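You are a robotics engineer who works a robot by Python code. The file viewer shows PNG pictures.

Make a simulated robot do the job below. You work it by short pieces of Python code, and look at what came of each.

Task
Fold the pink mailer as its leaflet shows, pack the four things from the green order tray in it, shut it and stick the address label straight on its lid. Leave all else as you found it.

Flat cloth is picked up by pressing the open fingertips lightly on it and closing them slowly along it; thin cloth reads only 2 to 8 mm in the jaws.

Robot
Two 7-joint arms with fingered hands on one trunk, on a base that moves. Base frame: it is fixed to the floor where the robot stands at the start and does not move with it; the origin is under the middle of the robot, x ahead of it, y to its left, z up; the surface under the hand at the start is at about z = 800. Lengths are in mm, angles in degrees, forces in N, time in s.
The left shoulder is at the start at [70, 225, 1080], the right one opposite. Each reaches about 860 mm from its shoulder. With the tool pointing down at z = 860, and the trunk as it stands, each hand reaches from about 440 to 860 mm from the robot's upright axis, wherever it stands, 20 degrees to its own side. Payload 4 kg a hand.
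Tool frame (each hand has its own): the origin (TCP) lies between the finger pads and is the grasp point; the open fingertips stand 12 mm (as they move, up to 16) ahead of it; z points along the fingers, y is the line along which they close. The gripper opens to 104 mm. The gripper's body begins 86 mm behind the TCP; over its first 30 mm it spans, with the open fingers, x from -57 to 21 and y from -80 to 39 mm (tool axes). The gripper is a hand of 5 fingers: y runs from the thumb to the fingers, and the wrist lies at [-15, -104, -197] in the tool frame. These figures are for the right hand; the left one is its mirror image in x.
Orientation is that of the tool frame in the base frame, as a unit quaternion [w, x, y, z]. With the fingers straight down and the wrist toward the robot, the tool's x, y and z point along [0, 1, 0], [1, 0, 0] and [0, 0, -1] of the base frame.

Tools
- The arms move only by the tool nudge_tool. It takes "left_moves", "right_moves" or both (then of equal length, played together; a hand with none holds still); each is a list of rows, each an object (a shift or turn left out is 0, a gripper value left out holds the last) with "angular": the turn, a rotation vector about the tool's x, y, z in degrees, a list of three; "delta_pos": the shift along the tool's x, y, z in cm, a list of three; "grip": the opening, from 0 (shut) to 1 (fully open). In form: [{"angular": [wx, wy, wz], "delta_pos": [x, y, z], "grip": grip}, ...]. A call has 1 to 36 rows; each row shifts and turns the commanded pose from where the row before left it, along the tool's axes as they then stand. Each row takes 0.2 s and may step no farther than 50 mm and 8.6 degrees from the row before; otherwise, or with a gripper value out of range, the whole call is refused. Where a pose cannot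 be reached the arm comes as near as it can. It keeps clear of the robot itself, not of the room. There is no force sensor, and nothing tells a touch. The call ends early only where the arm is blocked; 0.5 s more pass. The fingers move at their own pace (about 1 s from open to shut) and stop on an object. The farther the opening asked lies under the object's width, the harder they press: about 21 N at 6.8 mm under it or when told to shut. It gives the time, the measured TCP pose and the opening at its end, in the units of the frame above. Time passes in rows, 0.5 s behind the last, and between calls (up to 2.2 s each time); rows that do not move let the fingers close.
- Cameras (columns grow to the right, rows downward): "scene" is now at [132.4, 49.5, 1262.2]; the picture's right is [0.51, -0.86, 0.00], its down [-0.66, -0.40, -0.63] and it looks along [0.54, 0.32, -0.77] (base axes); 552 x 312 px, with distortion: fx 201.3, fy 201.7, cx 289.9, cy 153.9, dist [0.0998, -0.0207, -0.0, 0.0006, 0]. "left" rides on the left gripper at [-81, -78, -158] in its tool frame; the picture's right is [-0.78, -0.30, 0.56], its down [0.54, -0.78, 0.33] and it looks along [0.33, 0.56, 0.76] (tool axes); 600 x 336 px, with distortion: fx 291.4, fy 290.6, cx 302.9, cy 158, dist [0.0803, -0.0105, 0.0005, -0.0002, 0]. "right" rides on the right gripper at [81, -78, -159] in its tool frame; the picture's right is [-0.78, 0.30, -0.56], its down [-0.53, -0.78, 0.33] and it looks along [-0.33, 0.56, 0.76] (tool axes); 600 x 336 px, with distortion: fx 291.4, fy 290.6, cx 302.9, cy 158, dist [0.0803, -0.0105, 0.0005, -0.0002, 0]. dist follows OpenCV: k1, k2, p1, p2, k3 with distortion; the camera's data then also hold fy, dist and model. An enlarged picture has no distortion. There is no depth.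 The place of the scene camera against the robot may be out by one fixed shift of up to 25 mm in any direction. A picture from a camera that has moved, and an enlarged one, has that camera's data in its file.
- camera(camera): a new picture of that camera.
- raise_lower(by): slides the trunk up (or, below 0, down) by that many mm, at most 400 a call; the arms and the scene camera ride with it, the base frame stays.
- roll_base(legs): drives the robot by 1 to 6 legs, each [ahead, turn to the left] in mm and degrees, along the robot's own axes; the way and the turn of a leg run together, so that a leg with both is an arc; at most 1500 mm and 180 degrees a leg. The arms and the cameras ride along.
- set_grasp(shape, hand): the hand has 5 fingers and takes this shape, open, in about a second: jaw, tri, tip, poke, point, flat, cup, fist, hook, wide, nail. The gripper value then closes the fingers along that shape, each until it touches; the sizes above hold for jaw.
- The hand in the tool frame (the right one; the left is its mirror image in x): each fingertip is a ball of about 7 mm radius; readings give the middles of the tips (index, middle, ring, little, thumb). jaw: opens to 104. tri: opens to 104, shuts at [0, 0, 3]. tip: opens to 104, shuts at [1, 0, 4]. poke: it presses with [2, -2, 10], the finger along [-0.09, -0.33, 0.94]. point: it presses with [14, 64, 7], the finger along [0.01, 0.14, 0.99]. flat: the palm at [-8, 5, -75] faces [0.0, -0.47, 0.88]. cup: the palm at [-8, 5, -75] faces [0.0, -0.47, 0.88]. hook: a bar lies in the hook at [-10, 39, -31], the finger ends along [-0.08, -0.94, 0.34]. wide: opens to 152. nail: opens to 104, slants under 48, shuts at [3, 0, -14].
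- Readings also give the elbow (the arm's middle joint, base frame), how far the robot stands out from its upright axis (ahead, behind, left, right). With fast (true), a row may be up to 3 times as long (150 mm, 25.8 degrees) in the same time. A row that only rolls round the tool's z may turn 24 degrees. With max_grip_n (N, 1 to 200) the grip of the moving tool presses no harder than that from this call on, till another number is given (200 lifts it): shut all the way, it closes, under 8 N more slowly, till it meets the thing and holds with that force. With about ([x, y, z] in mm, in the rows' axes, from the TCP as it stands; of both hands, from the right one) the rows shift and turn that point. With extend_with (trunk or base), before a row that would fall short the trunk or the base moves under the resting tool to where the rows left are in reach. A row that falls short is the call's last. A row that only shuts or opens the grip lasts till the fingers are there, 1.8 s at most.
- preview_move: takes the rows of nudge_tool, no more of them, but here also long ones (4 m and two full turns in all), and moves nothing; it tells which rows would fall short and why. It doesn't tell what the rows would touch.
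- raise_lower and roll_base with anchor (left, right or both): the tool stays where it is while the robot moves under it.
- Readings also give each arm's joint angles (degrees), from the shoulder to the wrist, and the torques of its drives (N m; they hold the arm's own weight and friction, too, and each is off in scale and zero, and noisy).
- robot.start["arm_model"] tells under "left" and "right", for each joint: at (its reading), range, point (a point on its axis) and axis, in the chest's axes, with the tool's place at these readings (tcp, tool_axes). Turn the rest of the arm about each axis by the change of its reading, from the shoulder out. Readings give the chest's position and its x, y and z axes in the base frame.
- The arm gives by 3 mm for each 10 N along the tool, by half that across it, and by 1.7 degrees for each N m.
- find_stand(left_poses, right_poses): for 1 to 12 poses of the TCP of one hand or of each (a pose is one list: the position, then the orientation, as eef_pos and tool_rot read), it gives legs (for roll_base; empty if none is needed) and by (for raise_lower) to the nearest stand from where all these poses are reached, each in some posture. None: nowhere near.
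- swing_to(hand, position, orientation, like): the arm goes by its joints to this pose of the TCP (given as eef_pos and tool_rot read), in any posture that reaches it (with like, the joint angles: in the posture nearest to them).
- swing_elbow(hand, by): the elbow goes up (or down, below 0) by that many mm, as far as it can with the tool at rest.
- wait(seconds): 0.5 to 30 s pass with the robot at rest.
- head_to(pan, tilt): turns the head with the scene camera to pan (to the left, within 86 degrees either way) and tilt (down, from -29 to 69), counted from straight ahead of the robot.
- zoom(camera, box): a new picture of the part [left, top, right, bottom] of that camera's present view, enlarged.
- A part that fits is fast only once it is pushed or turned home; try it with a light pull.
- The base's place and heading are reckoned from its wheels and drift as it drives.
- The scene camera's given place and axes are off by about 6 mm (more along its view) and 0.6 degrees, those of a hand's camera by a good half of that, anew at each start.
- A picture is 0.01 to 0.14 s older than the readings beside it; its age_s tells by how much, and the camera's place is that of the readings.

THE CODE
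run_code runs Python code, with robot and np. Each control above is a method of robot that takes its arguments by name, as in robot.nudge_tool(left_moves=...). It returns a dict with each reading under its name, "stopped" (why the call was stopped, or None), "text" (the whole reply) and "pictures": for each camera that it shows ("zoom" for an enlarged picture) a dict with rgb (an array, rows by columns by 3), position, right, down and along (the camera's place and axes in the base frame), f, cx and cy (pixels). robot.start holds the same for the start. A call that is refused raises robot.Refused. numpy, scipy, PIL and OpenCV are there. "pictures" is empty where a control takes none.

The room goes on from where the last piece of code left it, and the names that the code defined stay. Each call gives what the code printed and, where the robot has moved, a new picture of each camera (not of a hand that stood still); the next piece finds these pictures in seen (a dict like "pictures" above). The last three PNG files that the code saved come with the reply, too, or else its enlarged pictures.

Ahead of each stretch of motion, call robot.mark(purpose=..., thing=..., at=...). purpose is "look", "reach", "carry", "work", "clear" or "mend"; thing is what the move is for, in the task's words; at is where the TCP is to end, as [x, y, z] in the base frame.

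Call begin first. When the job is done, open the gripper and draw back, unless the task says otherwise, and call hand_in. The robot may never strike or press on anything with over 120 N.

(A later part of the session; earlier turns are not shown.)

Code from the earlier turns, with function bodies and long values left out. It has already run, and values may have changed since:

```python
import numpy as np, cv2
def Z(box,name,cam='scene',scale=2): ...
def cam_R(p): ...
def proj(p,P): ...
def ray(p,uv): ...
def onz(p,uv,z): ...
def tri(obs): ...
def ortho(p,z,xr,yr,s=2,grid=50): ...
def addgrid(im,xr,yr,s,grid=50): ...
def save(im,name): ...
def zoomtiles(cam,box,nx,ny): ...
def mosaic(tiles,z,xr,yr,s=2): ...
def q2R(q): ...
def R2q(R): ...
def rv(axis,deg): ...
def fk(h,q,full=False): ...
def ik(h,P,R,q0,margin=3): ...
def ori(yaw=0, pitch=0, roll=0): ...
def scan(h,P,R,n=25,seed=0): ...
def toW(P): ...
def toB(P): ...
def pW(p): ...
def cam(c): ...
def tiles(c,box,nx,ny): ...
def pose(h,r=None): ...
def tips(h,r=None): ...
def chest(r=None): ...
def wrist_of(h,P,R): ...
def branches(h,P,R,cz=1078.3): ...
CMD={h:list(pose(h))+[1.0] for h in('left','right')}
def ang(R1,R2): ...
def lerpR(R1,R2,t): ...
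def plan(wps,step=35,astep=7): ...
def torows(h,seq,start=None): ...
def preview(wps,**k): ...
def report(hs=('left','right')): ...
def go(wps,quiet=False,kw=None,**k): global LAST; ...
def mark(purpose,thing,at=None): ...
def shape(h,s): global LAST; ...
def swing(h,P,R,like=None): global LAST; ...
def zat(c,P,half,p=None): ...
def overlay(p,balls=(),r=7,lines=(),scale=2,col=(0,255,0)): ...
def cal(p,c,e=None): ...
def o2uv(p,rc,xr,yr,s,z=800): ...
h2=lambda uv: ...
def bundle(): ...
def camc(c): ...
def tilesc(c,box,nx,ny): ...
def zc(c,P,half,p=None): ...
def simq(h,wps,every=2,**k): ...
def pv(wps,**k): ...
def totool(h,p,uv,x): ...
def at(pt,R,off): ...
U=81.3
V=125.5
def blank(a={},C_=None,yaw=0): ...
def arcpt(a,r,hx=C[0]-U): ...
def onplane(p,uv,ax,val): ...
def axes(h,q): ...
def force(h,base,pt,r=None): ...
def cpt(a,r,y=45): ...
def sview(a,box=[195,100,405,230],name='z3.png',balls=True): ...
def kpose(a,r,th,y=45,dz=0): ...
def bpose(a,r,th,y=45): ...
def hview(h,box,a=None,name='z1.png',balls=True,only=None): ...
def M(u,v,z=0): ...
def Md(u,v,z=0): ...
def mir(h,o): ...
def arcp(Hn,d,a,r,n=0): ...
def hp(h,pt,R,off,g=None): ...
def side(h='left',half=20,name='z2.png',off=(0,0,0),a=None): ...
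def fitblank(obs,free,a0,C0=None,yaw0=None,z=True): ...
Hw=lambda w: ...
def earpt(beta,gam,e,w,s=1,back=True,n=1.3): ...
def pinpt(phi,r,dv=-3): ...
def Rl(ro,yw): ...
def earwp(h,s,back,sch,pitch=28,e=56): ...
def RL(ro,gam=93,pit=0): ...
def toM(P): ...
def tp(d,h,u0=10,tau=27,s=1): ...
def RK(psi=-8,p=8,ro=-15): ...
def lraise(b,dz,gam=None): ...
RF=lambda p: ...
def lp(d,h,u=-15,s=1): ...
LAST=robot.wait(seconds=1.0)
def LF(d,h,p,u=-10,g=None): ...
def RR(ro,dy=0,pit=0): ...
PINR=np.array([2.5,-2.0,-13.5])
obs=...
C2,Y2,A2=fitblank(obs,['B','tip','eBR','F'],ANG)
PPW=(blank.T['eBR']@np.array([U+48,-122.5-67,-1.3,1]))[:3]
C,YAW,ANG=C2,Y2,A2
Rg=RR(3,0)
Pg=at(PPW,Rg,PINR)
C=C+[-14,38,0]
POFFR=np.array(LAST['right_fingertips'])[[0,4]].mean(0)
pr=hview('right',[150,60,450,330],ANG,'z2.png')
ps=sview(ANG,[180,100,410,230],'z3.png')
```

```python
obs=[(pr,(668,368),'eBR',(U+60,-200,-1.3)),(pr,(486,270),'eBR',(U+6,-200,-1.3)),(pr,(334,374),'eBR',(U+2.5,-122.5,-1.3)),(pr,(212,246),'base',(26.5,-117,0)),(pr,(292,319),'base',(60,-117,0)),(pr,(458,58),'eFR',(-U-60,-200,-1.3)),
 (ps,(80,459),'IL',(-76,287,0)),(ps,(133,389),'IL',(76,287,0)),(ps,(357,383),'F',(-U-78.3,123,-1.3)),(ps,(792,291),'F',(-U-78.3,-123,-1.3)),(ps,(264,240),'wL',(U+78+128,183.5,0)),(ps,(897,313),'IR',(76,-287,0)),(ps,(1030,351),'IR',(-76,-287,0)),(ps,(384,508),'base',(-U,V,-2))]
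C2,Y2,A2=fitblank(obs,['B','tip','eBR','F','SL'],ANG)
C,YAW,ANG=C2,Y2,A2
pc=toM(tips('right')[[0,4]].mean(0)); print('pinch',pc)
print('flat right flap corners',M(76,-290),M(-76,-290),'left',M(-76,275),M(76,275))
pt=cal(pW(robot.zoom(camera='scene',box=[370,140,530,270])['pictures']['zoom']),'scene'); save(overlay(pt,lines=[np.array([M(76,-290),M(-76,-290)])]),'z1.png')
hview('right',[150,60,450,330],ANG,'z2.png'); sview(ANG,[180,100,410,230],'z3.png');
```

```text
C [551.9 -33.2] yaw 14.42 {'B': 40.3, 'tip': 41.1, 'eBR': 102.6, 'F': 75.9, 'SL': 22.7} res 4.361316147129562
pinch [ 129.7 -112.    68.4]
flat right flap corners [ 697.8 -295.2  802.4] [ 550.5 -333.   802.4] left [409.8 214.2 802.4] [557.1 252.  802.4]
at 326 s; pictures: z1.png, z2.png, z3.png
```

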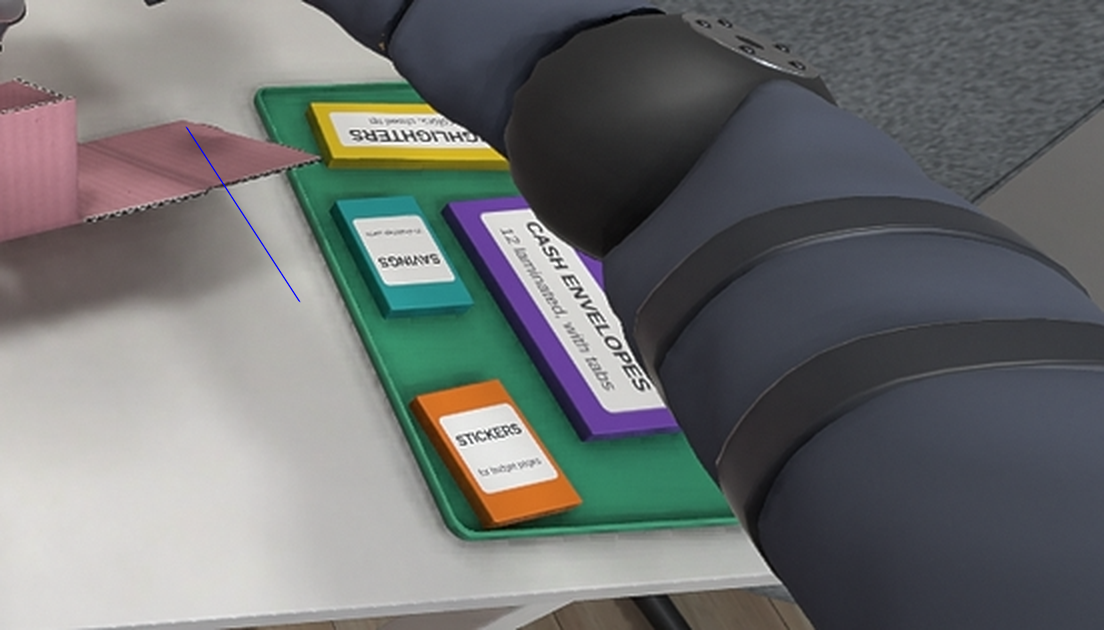

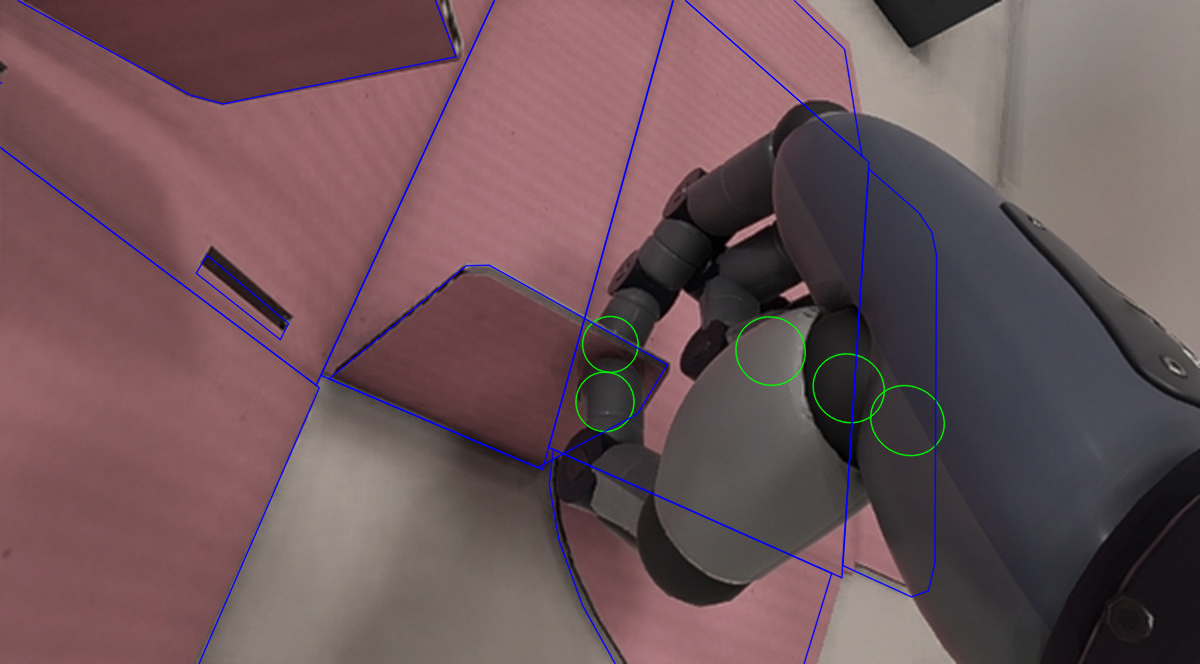

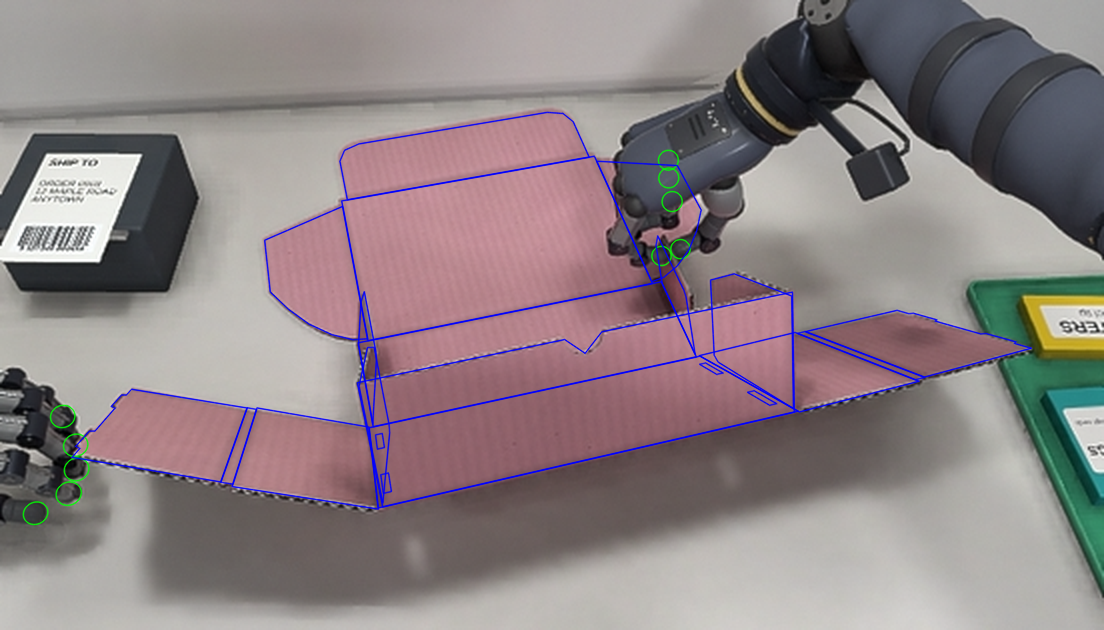

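```python
eR=pose('right')[0]-CMD['right'][0]; TR0=LAST['right_joint torques']
def rraise(b,dz,gam=None):
    g=np.interp(b,[0,40,88],[100,102,117]) if gam is None else gam
    ro=np.interp(b,[0,22,60,90],[3,23,27,27]); dy=np.interp(b,[0,40,88],[-5,-7,-19])
    R=RR(ro,dy); return (at(earpt(b,g,68,48.5,-1)-[0,0,dz],R,POFFR),R,0.0)
print(rraise(0,0)[0]-CMD['right'][0],eR)
bs=[8,16,24,32,40,48,56,64,72,80,87]; dzs=np.interp(bs,[0,20,40,55,72,87],[0,1,3,5,5,3])
w=[dict(right=rraise(b,dz),n=2) for b,dz in zip(bs,dzs)]
L0=CMD['left']; L1=LF(172,55,45,5)
for i,x in enumerate(w[:4]):
    t=(i+1)/4; x['left']=(L0[0]+(L1[0]-L0[0])*t,lerpR(L0[1],L1[1],t),None)
simq('right',w,every=5); pv(w)
mark('work','pink mailer: raise the back wall',w[-1]['right'][0])
go(w)
print(force('right',TR0,tips('right')[0]), toM(tips('right')[[0,4]].mean(0)))
ANG.update(tip=0,B=88,eBR=117,SR=0,lid=0)
pr=hview('right',[0,0,600,336],ANG,'z2.png'); ps=sview(ANG,[150,90,420,260],'z3.png'); pl_=hview('left',[150,40,520,320],ANG,'z1.png')
```

```text
[-0.8 -1.1 -1.4] [-0.7 -1.3  0.2]
0 [ 705.3 -104.8  858.6] [ 66.6  23.6 -74.2  53.4 105.6 -66.9 -83.2] e0 elb [ 436.3 -339.6 1105.1]
5 [ 682.7 -109.9  869.5] [ 60.   37.8 -72.7  79.8  98.1 -48.4 -79.7] e0 elb [ 388.4 -412.5 1092.1]
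10 [ 655.2 -114.7  868.2] [ 57.4  43.2 -73.4  89.1  94.3 -42.9 -74.6] e0 elb [ 366.2 -437.2 1091.1]
15 [ 629.4 -114.3  857.7] [ 53.6  47.3 -74.5  96.7  87.3 -35.  -65.7] e0 elb [ 344.  -454.9 1086.2]
20 [ 609.5 -112.8  842.6] [ 50.   49.3 -75.2 100.7  79.4 -29.5 -56.1] e0 elb [ 328.6 -462.9 1079.1]
21 [ 606.5 -112.4  839.6] [ 49.2  49.5 -75.1 101.2  77.8 -28.6 -54.3] e0 elb [ 326.1 -463.7 1077.3]
22 rows; every row is in reach
left P [475.  273.3 843.3] err [-0.1 -0.5 -1.2] rot err [-0.1 -0.3  0.1] w 30.0 q [  -6.1   54.2  -13.6   85.5  142.6  -69.5 -108.4]
right P [ 605.9 -112.8  840.4] err [-0.6 -0.4  0.8] rot err [-0.2 -0.6 -0.3] w 0.0 q [ 50.7  50.2 -77.1 102.1  76.5 -27.3 -52.3]
t 330.5 chest [  79.3    0.5 1222.2] stopped None
(array([ 0.7,  1. , -3.7]), array([-6.2,  2.9,  1.4,  1.2, -0.3,  0.7,  0.1])) [ 21.5 -92.2  48.5]
at 330 s; pictures: scene, right, left, z2.png, z3.png, z1.png
```

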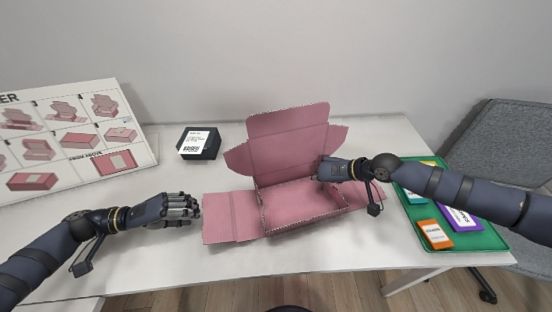

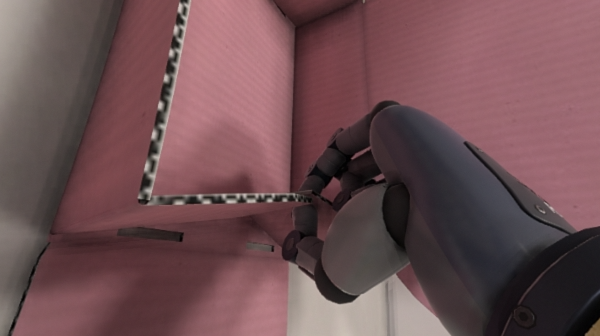

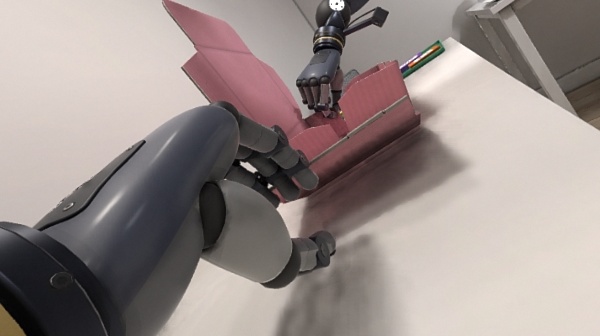

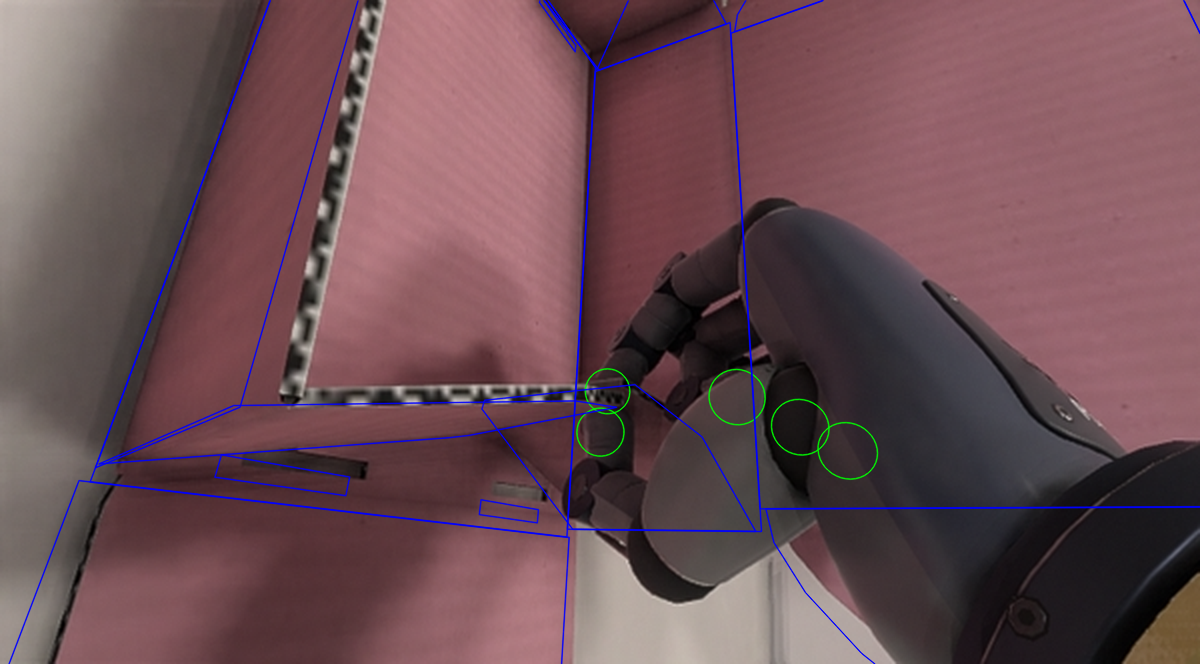

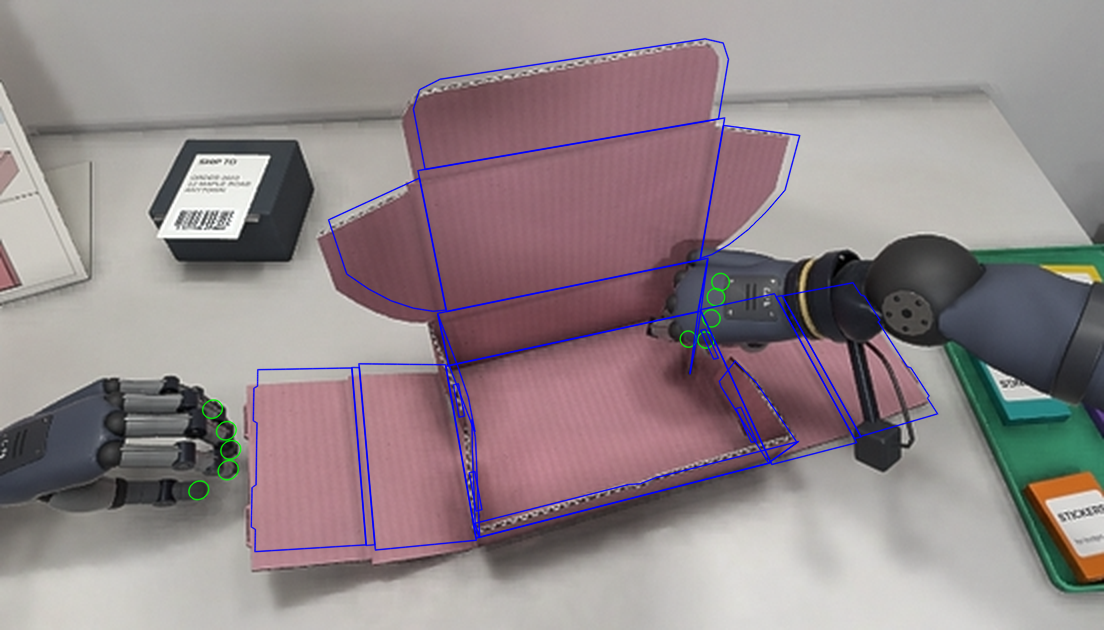

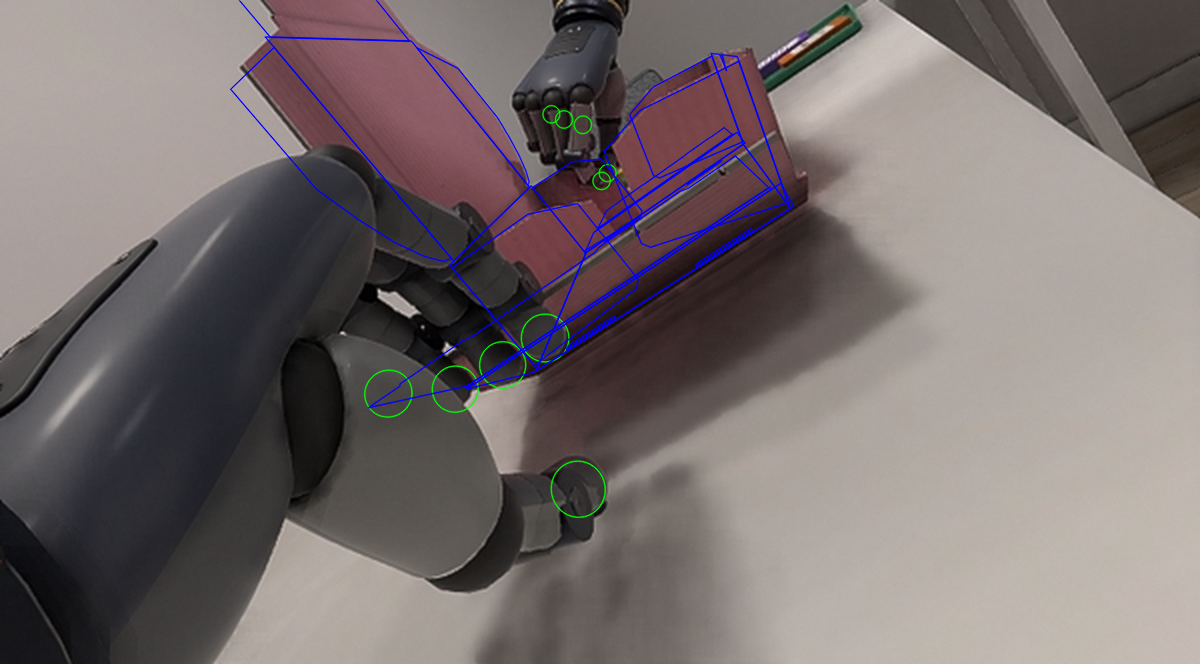

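```python
pr=hview('right',[0,0,600,336],None,'z2.png',balls=False); ps=sview(None,[190,95,400,255],'z3.png',balls=False); pl_=hview('left',[170,0,450,220],None,'z1.png',balls=False)
```

```text
at 330 s; pictures: z2.png, z3.png, z1.png
```

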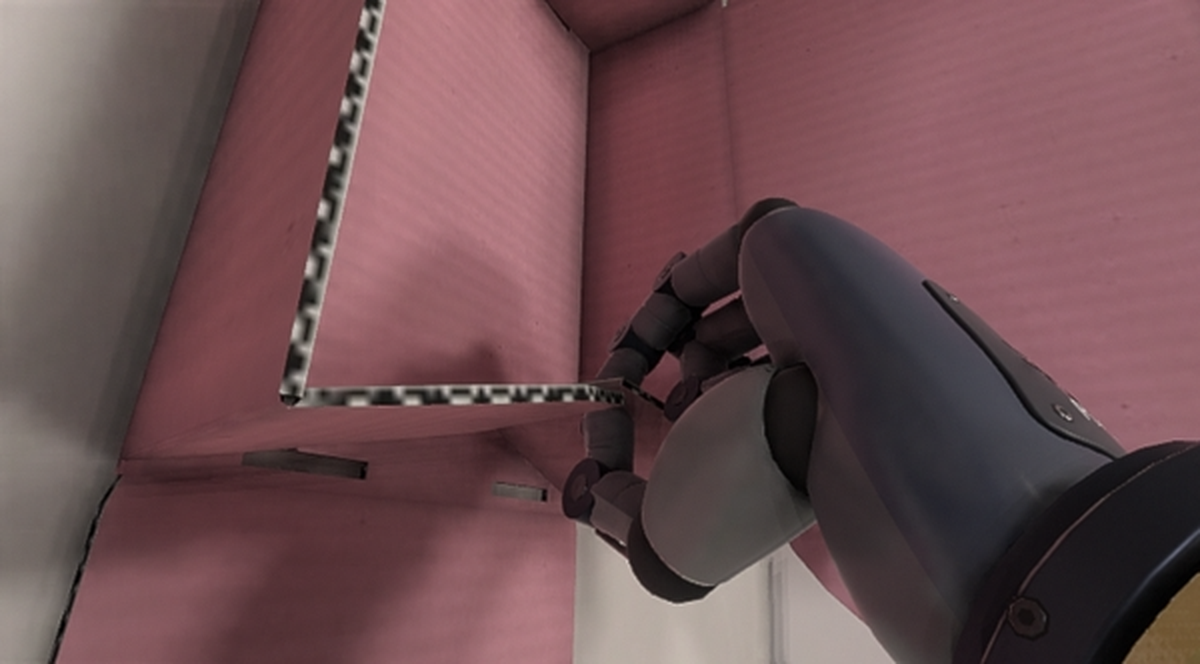

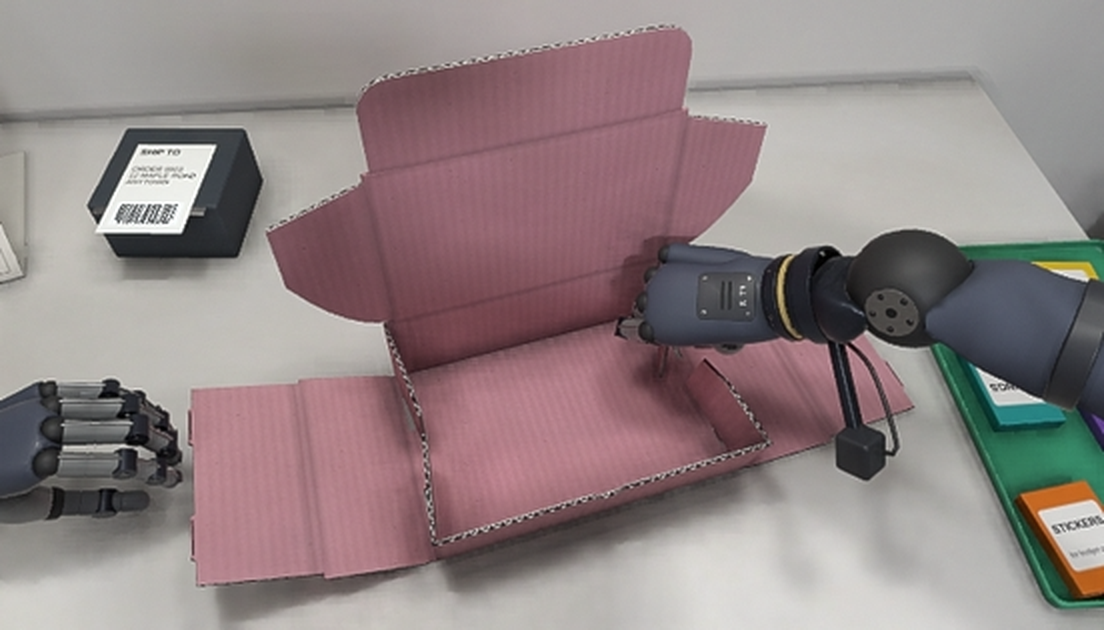

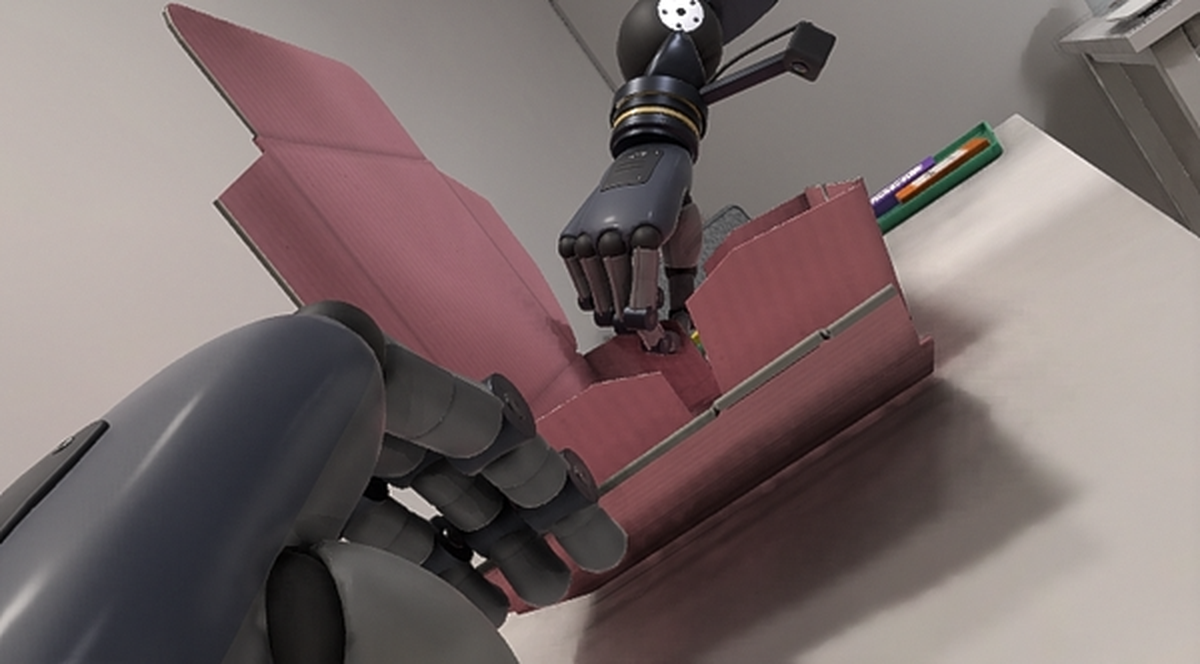

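```python
obs=[(pr,(590,53),'base',(U-1,121,0)),(pr,(368,462),'base',(-26.5,-117,0)),(pr,(365,479),'base',(-26.5,-121.7,0)),(pr,(547,487),'base',(60,-117,0)),(pr,(546,501),'base',(60,-121.7,0)),(pr,(122,475),'base',(-83,-125.5,0)),(pr,(289,400),'F',(-U-78.3,-122,-1.3)),(pr,(725,3),'B',(U+78,117,0)),(pr,(623,398),'eFR',(-U-60,-200,-1.3)),(pr,(626,382),'eBR',(U+60,-200,-1.3)),
 (ps,(197,585),'IL',(-76,287,0)),(ps,(191,388),'IL',(76,287,0)),(ps,(434,543),'F',(-U-78.3,123,-1.3)),(ps,(768,443),'F',(-U-78.3,-123,-1.3)),(ps,(267,230),'wL',(U+78+128,183.5,-1.3)),(ps,(767,125),'wR',(U+78+128,-183.5,-1.3)),(ps,(914,407),'IR',(-76,-287,0)),(ps,(386,323),'B',(U+78,122.5,-1.3)),
 (pl_,(893,288),'IL',(-76,287,-1.3)),(pl_,(933,372),'SL',(-83,125.5,-2)),(pl_,(862,178),'F',(-U-78.3,123,-1.3)),(pl_,(686,303),'eFL',(-U-60,200,-1.3)),(pl_,(661,372),'eBL',(U+60,200,-1.3)),(pl_,(216,202),'wL',(U+78+128,183.5,-1.3)),(pl_,(580,353),'B',(U+78,-120,0))]
C2,Y2,A2=fitblank(obs,['B','eBR','eFR','eFL','eBL','F','SL','lid','tip','upL'],ANG)
C,YAW,ANG=C2,Y2,A2
print('pinch',toM(tips('right')[[0,4]].mean(0))); print(np.array([toM(t) for t in tips('left')])-[0,V,0])
blank(ANG,C,YAW); print('flap edge',toM((blank.T['IL']@np.array([0,287,-1.3,1]))[:3])-[0,V,0])
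print('LF ear',[toM((blank.T['eFL']@np.array([-U-a,b,-1.3,1]))[:3]) for a,b in((76,122.5),(72.5,175),(60,200))])
print('LB ear',[toM((blank.T['eBL']@np.array([U+a,b,-1.3,1]))[:3]) for a,b in((76,122.5),(72.5,175),(60,200))])
hview('left',[170,0,450,220],ANG,'z1.png');hview('right',[0,0,600,336],ANG,'z2.png');
```

```text
C [550.2 -28.4] yaw 16.91 {'B': 91.1, 'eBR': 114.3, 'eFR': 104.1, 'eFL': 103.7, 'eBL': 100.8, 'F': 76.8, 'SL': 22.4, 'lid': -1.4, 'tip': -0.1, 'upL': 0.1} res 2.8709239215566447
pinch [ 17.8 -98.1  48.5]
[[  9.2 167.   53.6]
 [ 25.9 165.   53.5]
 [ 42.2 167.4  56. ]
 [ 57.2 173.9  67.8]
 [ 16.4 199.1  22.8]]
flap edge [ -0.1 149.7  60.9]
LF ear [array([-98.5, 123.6,  74.2]), array([-48. , 111.2,  82.5]), array([-21.5, 105.3,  75.9])]
LB ear [array([ 79.5, 123.6,  76.4]), array([ 28. , 113.8,  71.8]), array([  3.7, 109.2,  58.8])]
at 330 s; pictures: z1.png, z2.png
```

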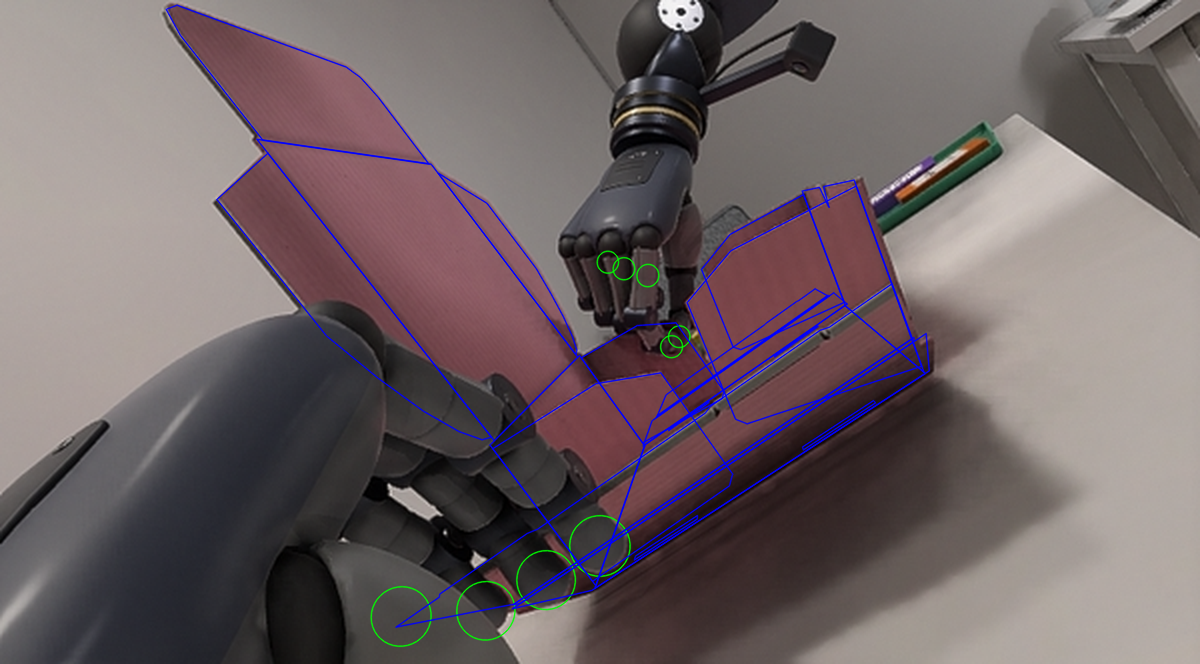

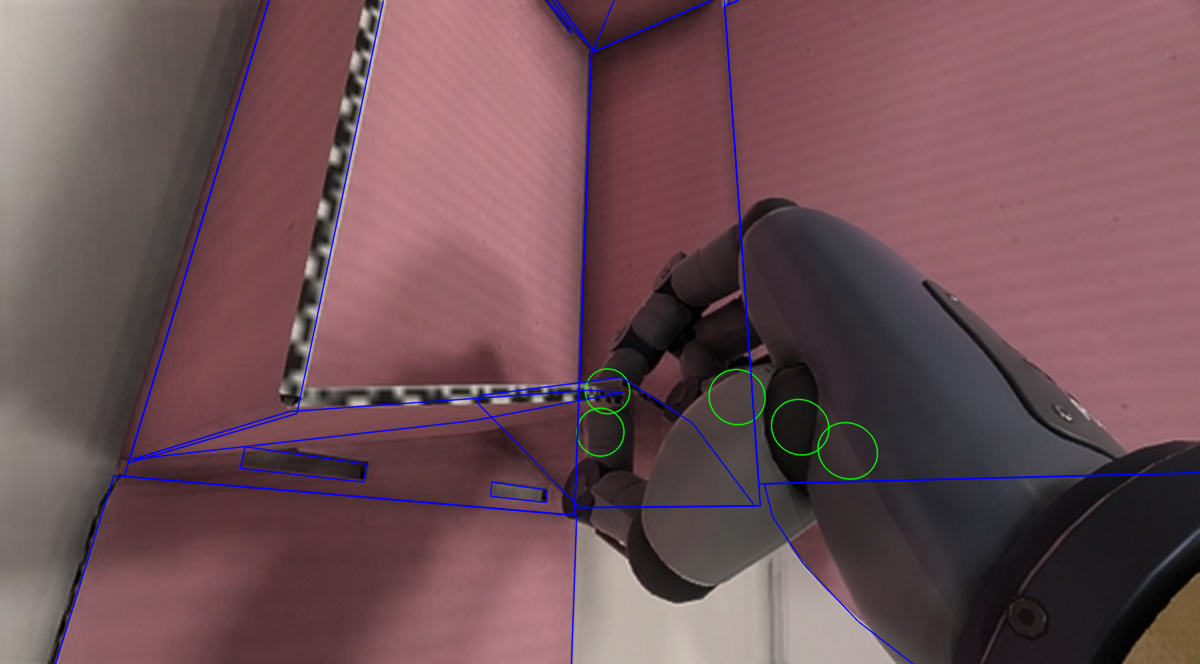

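```python
TL0=LAST['left_joint torques']
w=[dict(left=LF(162,54,45,2),right=(CMD['right'][0]+Md(3,0,3.7),None,None),n=3),dict(left=LF(150,55,45,0),step=8),
   dict(left=LF(128,74,47,0),step=14),dict(left=LF(102,93,50,0),step=14),dict(left=LF(72,107,53,0),step=14)]
mark('work','pink mailer: left side wall up',w[-1]['left'][0])
go(w)
ANG.update(B=87.5,SL=55,PL=9,IL=8,tip=0,upL=0)
pr=hview('right',[0,0,600,336],ANG,'z2.png'); pl_=hview('left',[150,0,520,320],ANG,'z1.png'); ps=sview(ANG,[190,95,400,255],'z3.png')
```

```text
left P [484.5 175.1 893.6] err [-0.5 -0.9 -0.4] rot err [-0.3 -0.4 -0. ] w 29.9 q [  -6.8   48.5  -14.6  100.3  142.   -56.  -103. ]
right P [ 609.  -113.3  843.7] err [-0.3 -1.8  0.4] rot err [-0.3 -0.4 -0.4] w 0.0 q [ 51.2  50.  -76.9 101.8  77.1 -28.  -52.5]
t 333.8 chest [  79.3    1.2 1220.4] stopped None
at 334 s; pictures: scene, right, left, z2.png, z1.png, z3.png
```

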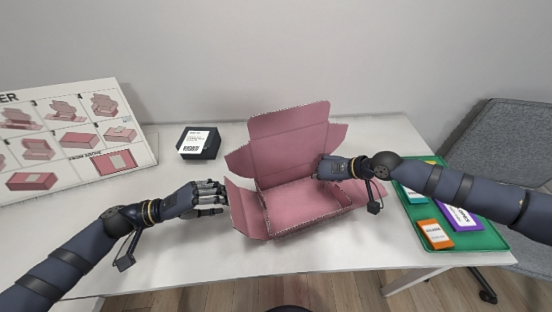

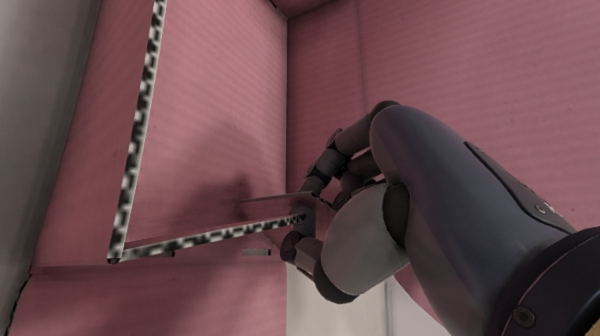

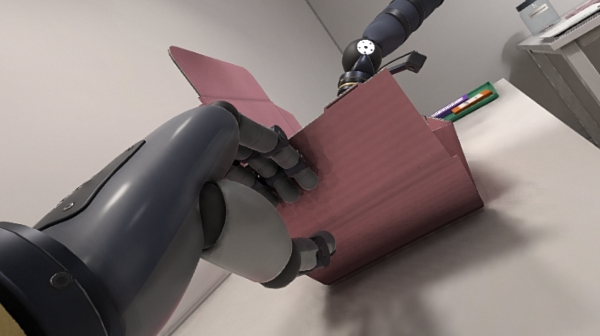

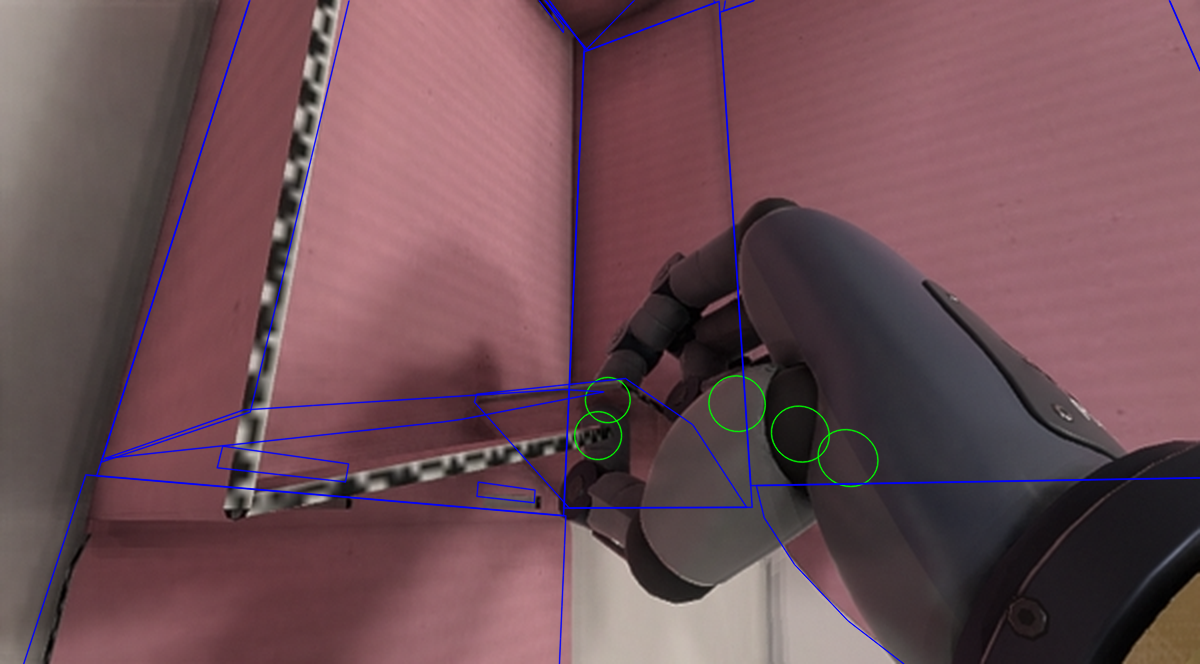

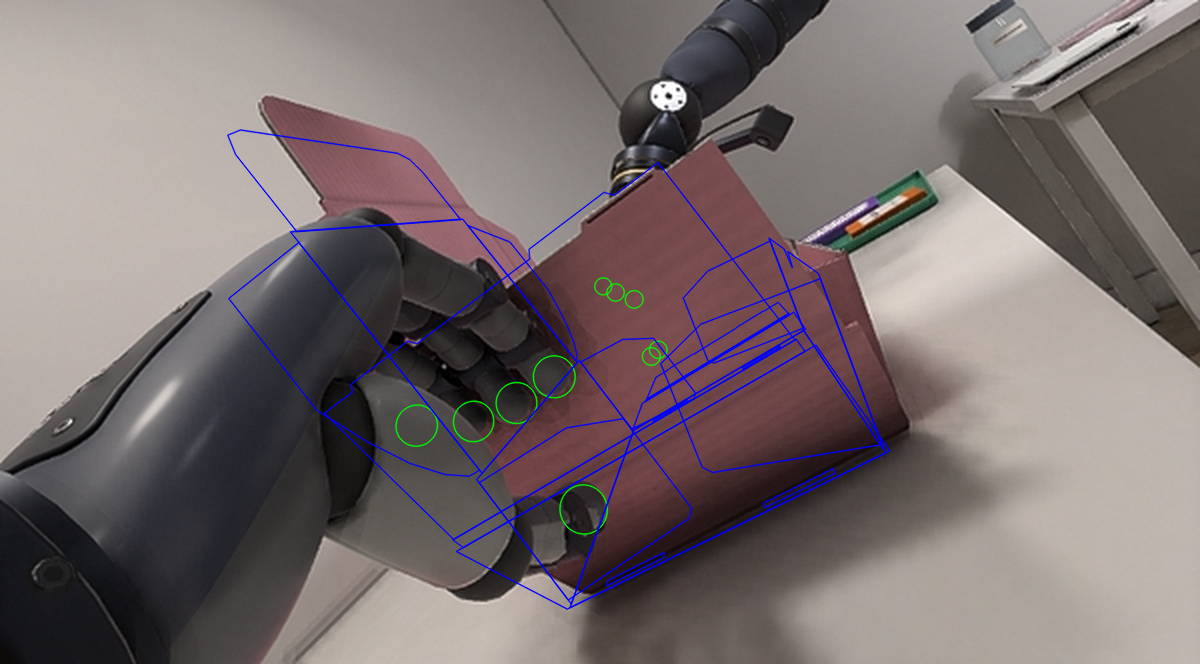

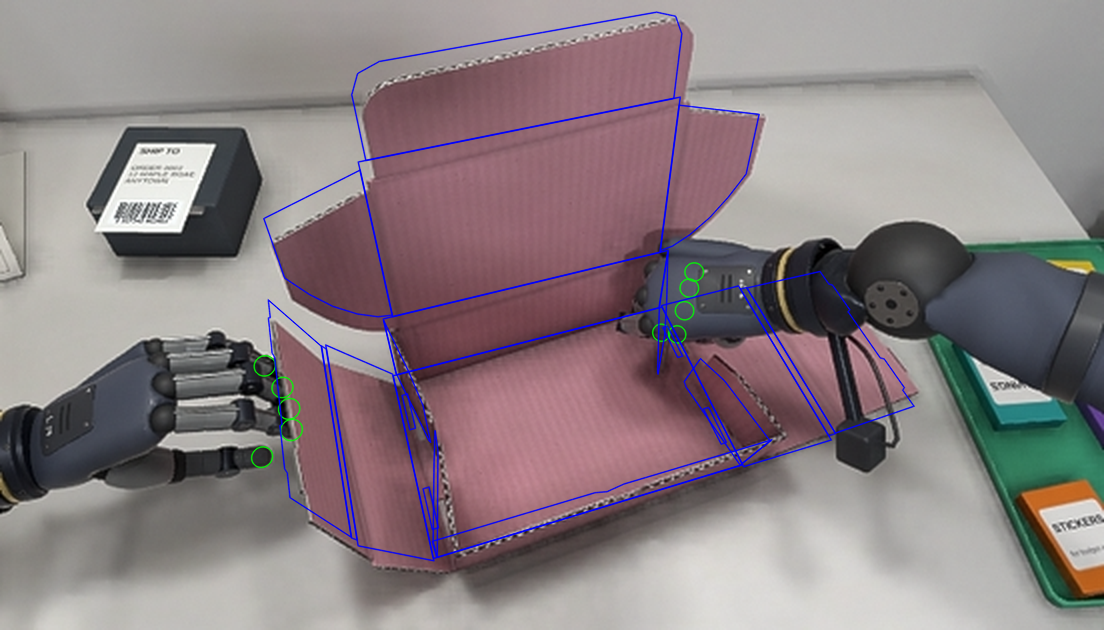

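```python
pr=hview('right',[0,0,600,336],None,'z2.png',balls=False); ps=sview(None,[205,95,400,255],'z3.png',balls=False); pl_=hview('left',[150,0,520,320],None,'z1.png',balls=False)
```

```text
at 334 s; pictures: z2.png, z3.png, z1.png
```

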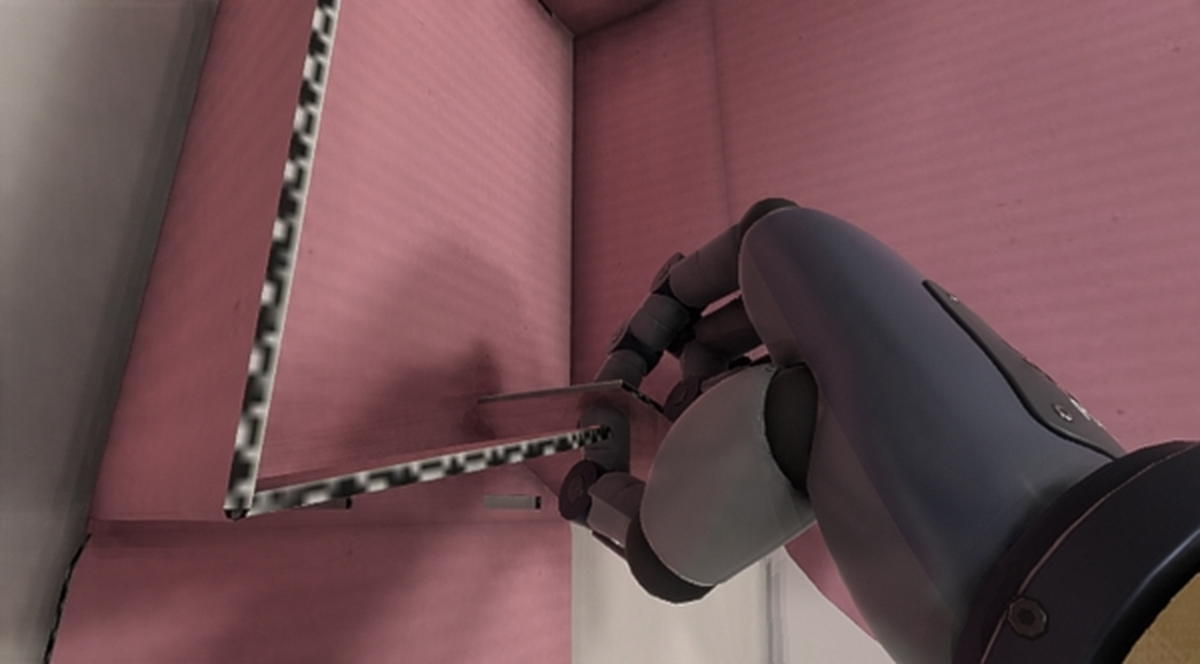

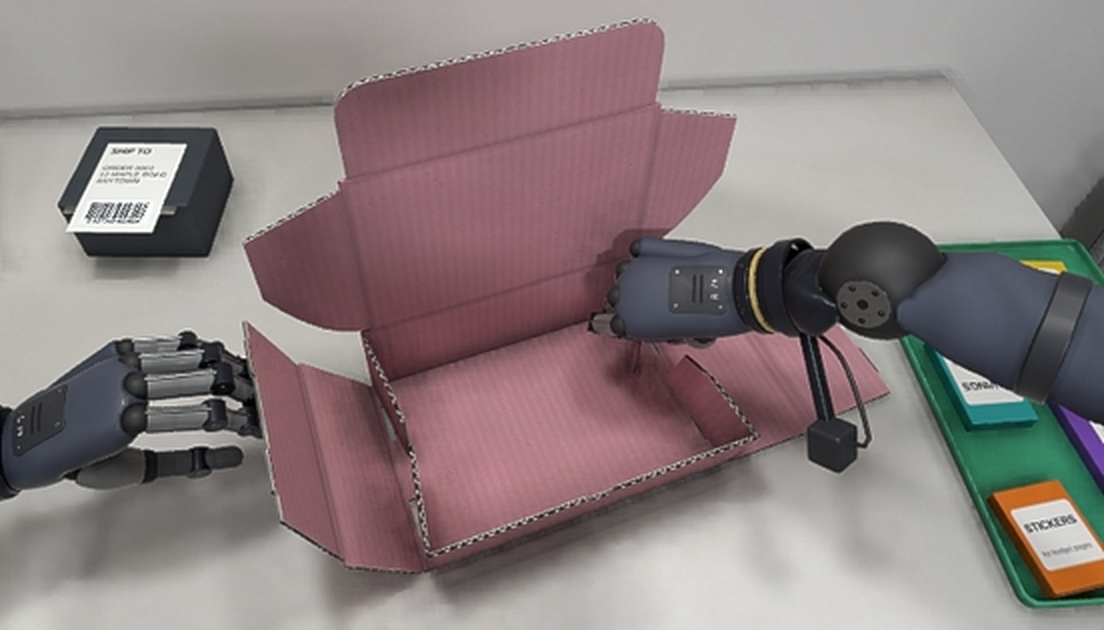

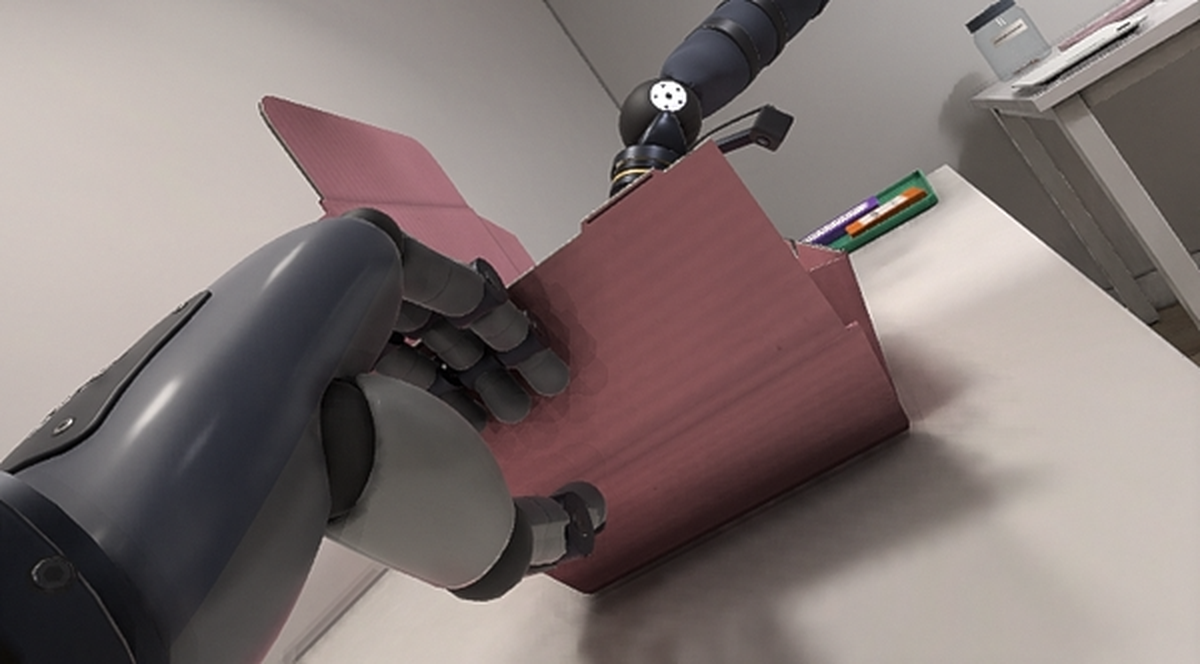

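```python
obs=[(pr,(575,38),'base',(U-1,121,0)),(pr,(351,508),'base',(-26.5,-121.7,0)),(pr,(541,497),'base',(60,-117,0)),(pr,(539,509),'base',(60,-121.7,0)),(pr,(90,534),'base',(-83,-125.5,0)),(pr,(236,515),'F',(-U-78.3,-122,-1.3)),(pr,(610,432),'eFR',(-U-60,-200,-1.3)),(pr,(621,382),'eBR',(U+60,-200,-1.3)),
 (ps,(280,520),'IL',(-76,287,-1.3)),(ps,(246,321),'IL',(76,287,-1.3)),(ps,(427,553),'F',(-U-78.3,123,-1.3)),(ps,(756,435),'F',(-U-78.3,-123,-1.3)),(ps,(245,242),'wL',(U+78+128,183.5,-1.3)),(ps,(737,117),'wR',(U+78+128,-183.5,-1.3)),(ps,(889,391),'IR',(-76,-287,0)),(ps,(364,332),'B',(U+78,122.5,-1.3)),(ps,(343,567),'SL',(-83,204.3,-1.3)),
 (pl_,(711,140),'IL',(-76,287,-2)),(pl_,(910,428),'SL',(-83,125.5,-2)),(pl_,(857,322),'SL',(-83,204.3,-2)),(pl_,(847,252),'F',(-U-78.3,123,-1.3)),(pl_,(589,595),'SL',(83,125.5,-2))]
C2,Y2,A2=fitblank(obs,['B','eBR','eFR','F','SL','IL','lid','upL'],ANG)
C,YAW,ANG=C2,Y2,A2
print('pinch',toM(tips('right')[[0,4]].mean(0))); print(np.array([toM(t) for t in tips('left')])-[0,V,0])
sview(ANG,[205,95,400,255],'z3.png');
```

```text
C [547.7 -36.2] yaw 20.25 {'B': 90.0, 'eBR': 119.8, 'eFR': 104.4, 'F': 76.5, 'SL': 50.5, 'IL': 15.8, 'lid': -0.1, 'upL': 0.3} res 2.8841467782900065
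pinch [ 20.5 -94.3  51.4]
[[  7.   78.6 106.4]
 [ 23.9  77.6 105.9]
 [ 40.4  79.  109. ]
 [ 55.2  86.6 119.2]
 [ 14.5 105.9  71.2]]
at 334 s; pictures: z3.png
```

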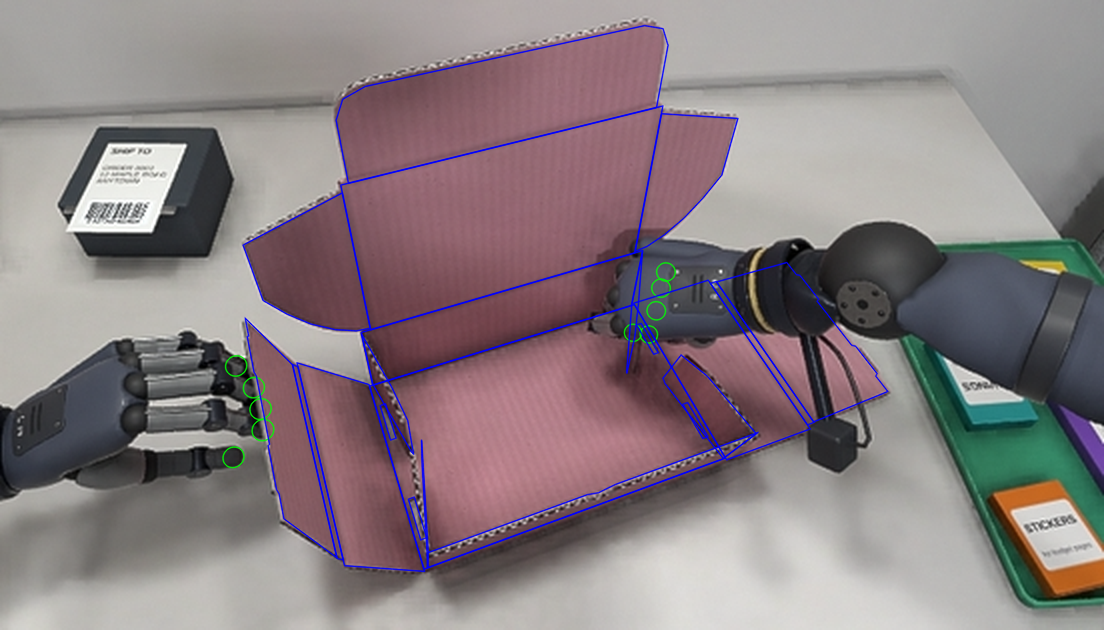

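```python
Rr=rv([0,0,1],-5)@CMD['right'][1]; pcW=CMD['right'][0]+CMD['right'][1]@POFFR
w=[dict(right=(at(pcW+Md(7,8,2.8),Rr,POFFR),Rr,None),left=LF(70,108,54,14),n=3),dict(left=LF(42,113,55,13),step=12),dict(left=LF(16,113,55,13),step=10),dict(left=LF(-6,109,55,12),step=8)]
go(w)
ANG.update(B=87.5,SL=86,PL=15,IL=13,eBR=128)
pr=hview('right',[0,0,600,336],ANG,'z2.png'); pl_=hview('left',[150,0,520,336],ANG,'z1.png'); ps=sview(ANG,[205,95,400,255],'z3.png')
```

```text
left P [509.2  94.6 896.1] err [0.1 0.2 0.7] rot err [-0.1 -0.1  0. ] w 30.9 q [ -0.4  40.5 -23.3 103.2 134.5 -43.9 -99. ]
right P [ 614.2 -104.6  846.4] err [ 0.6 -2.1  0.3] rot err [-0.2 -0.5 -0.4] w 0.0 q [ 49.2  48.4 -74.6 103.5  63.1 -29.3 -37.1]
t 336.7 chest [  79.1    1.5 1220.7] stopped None
at 337 s; pictures: scene, right, left, z2.png, z1.png, z3.png
```

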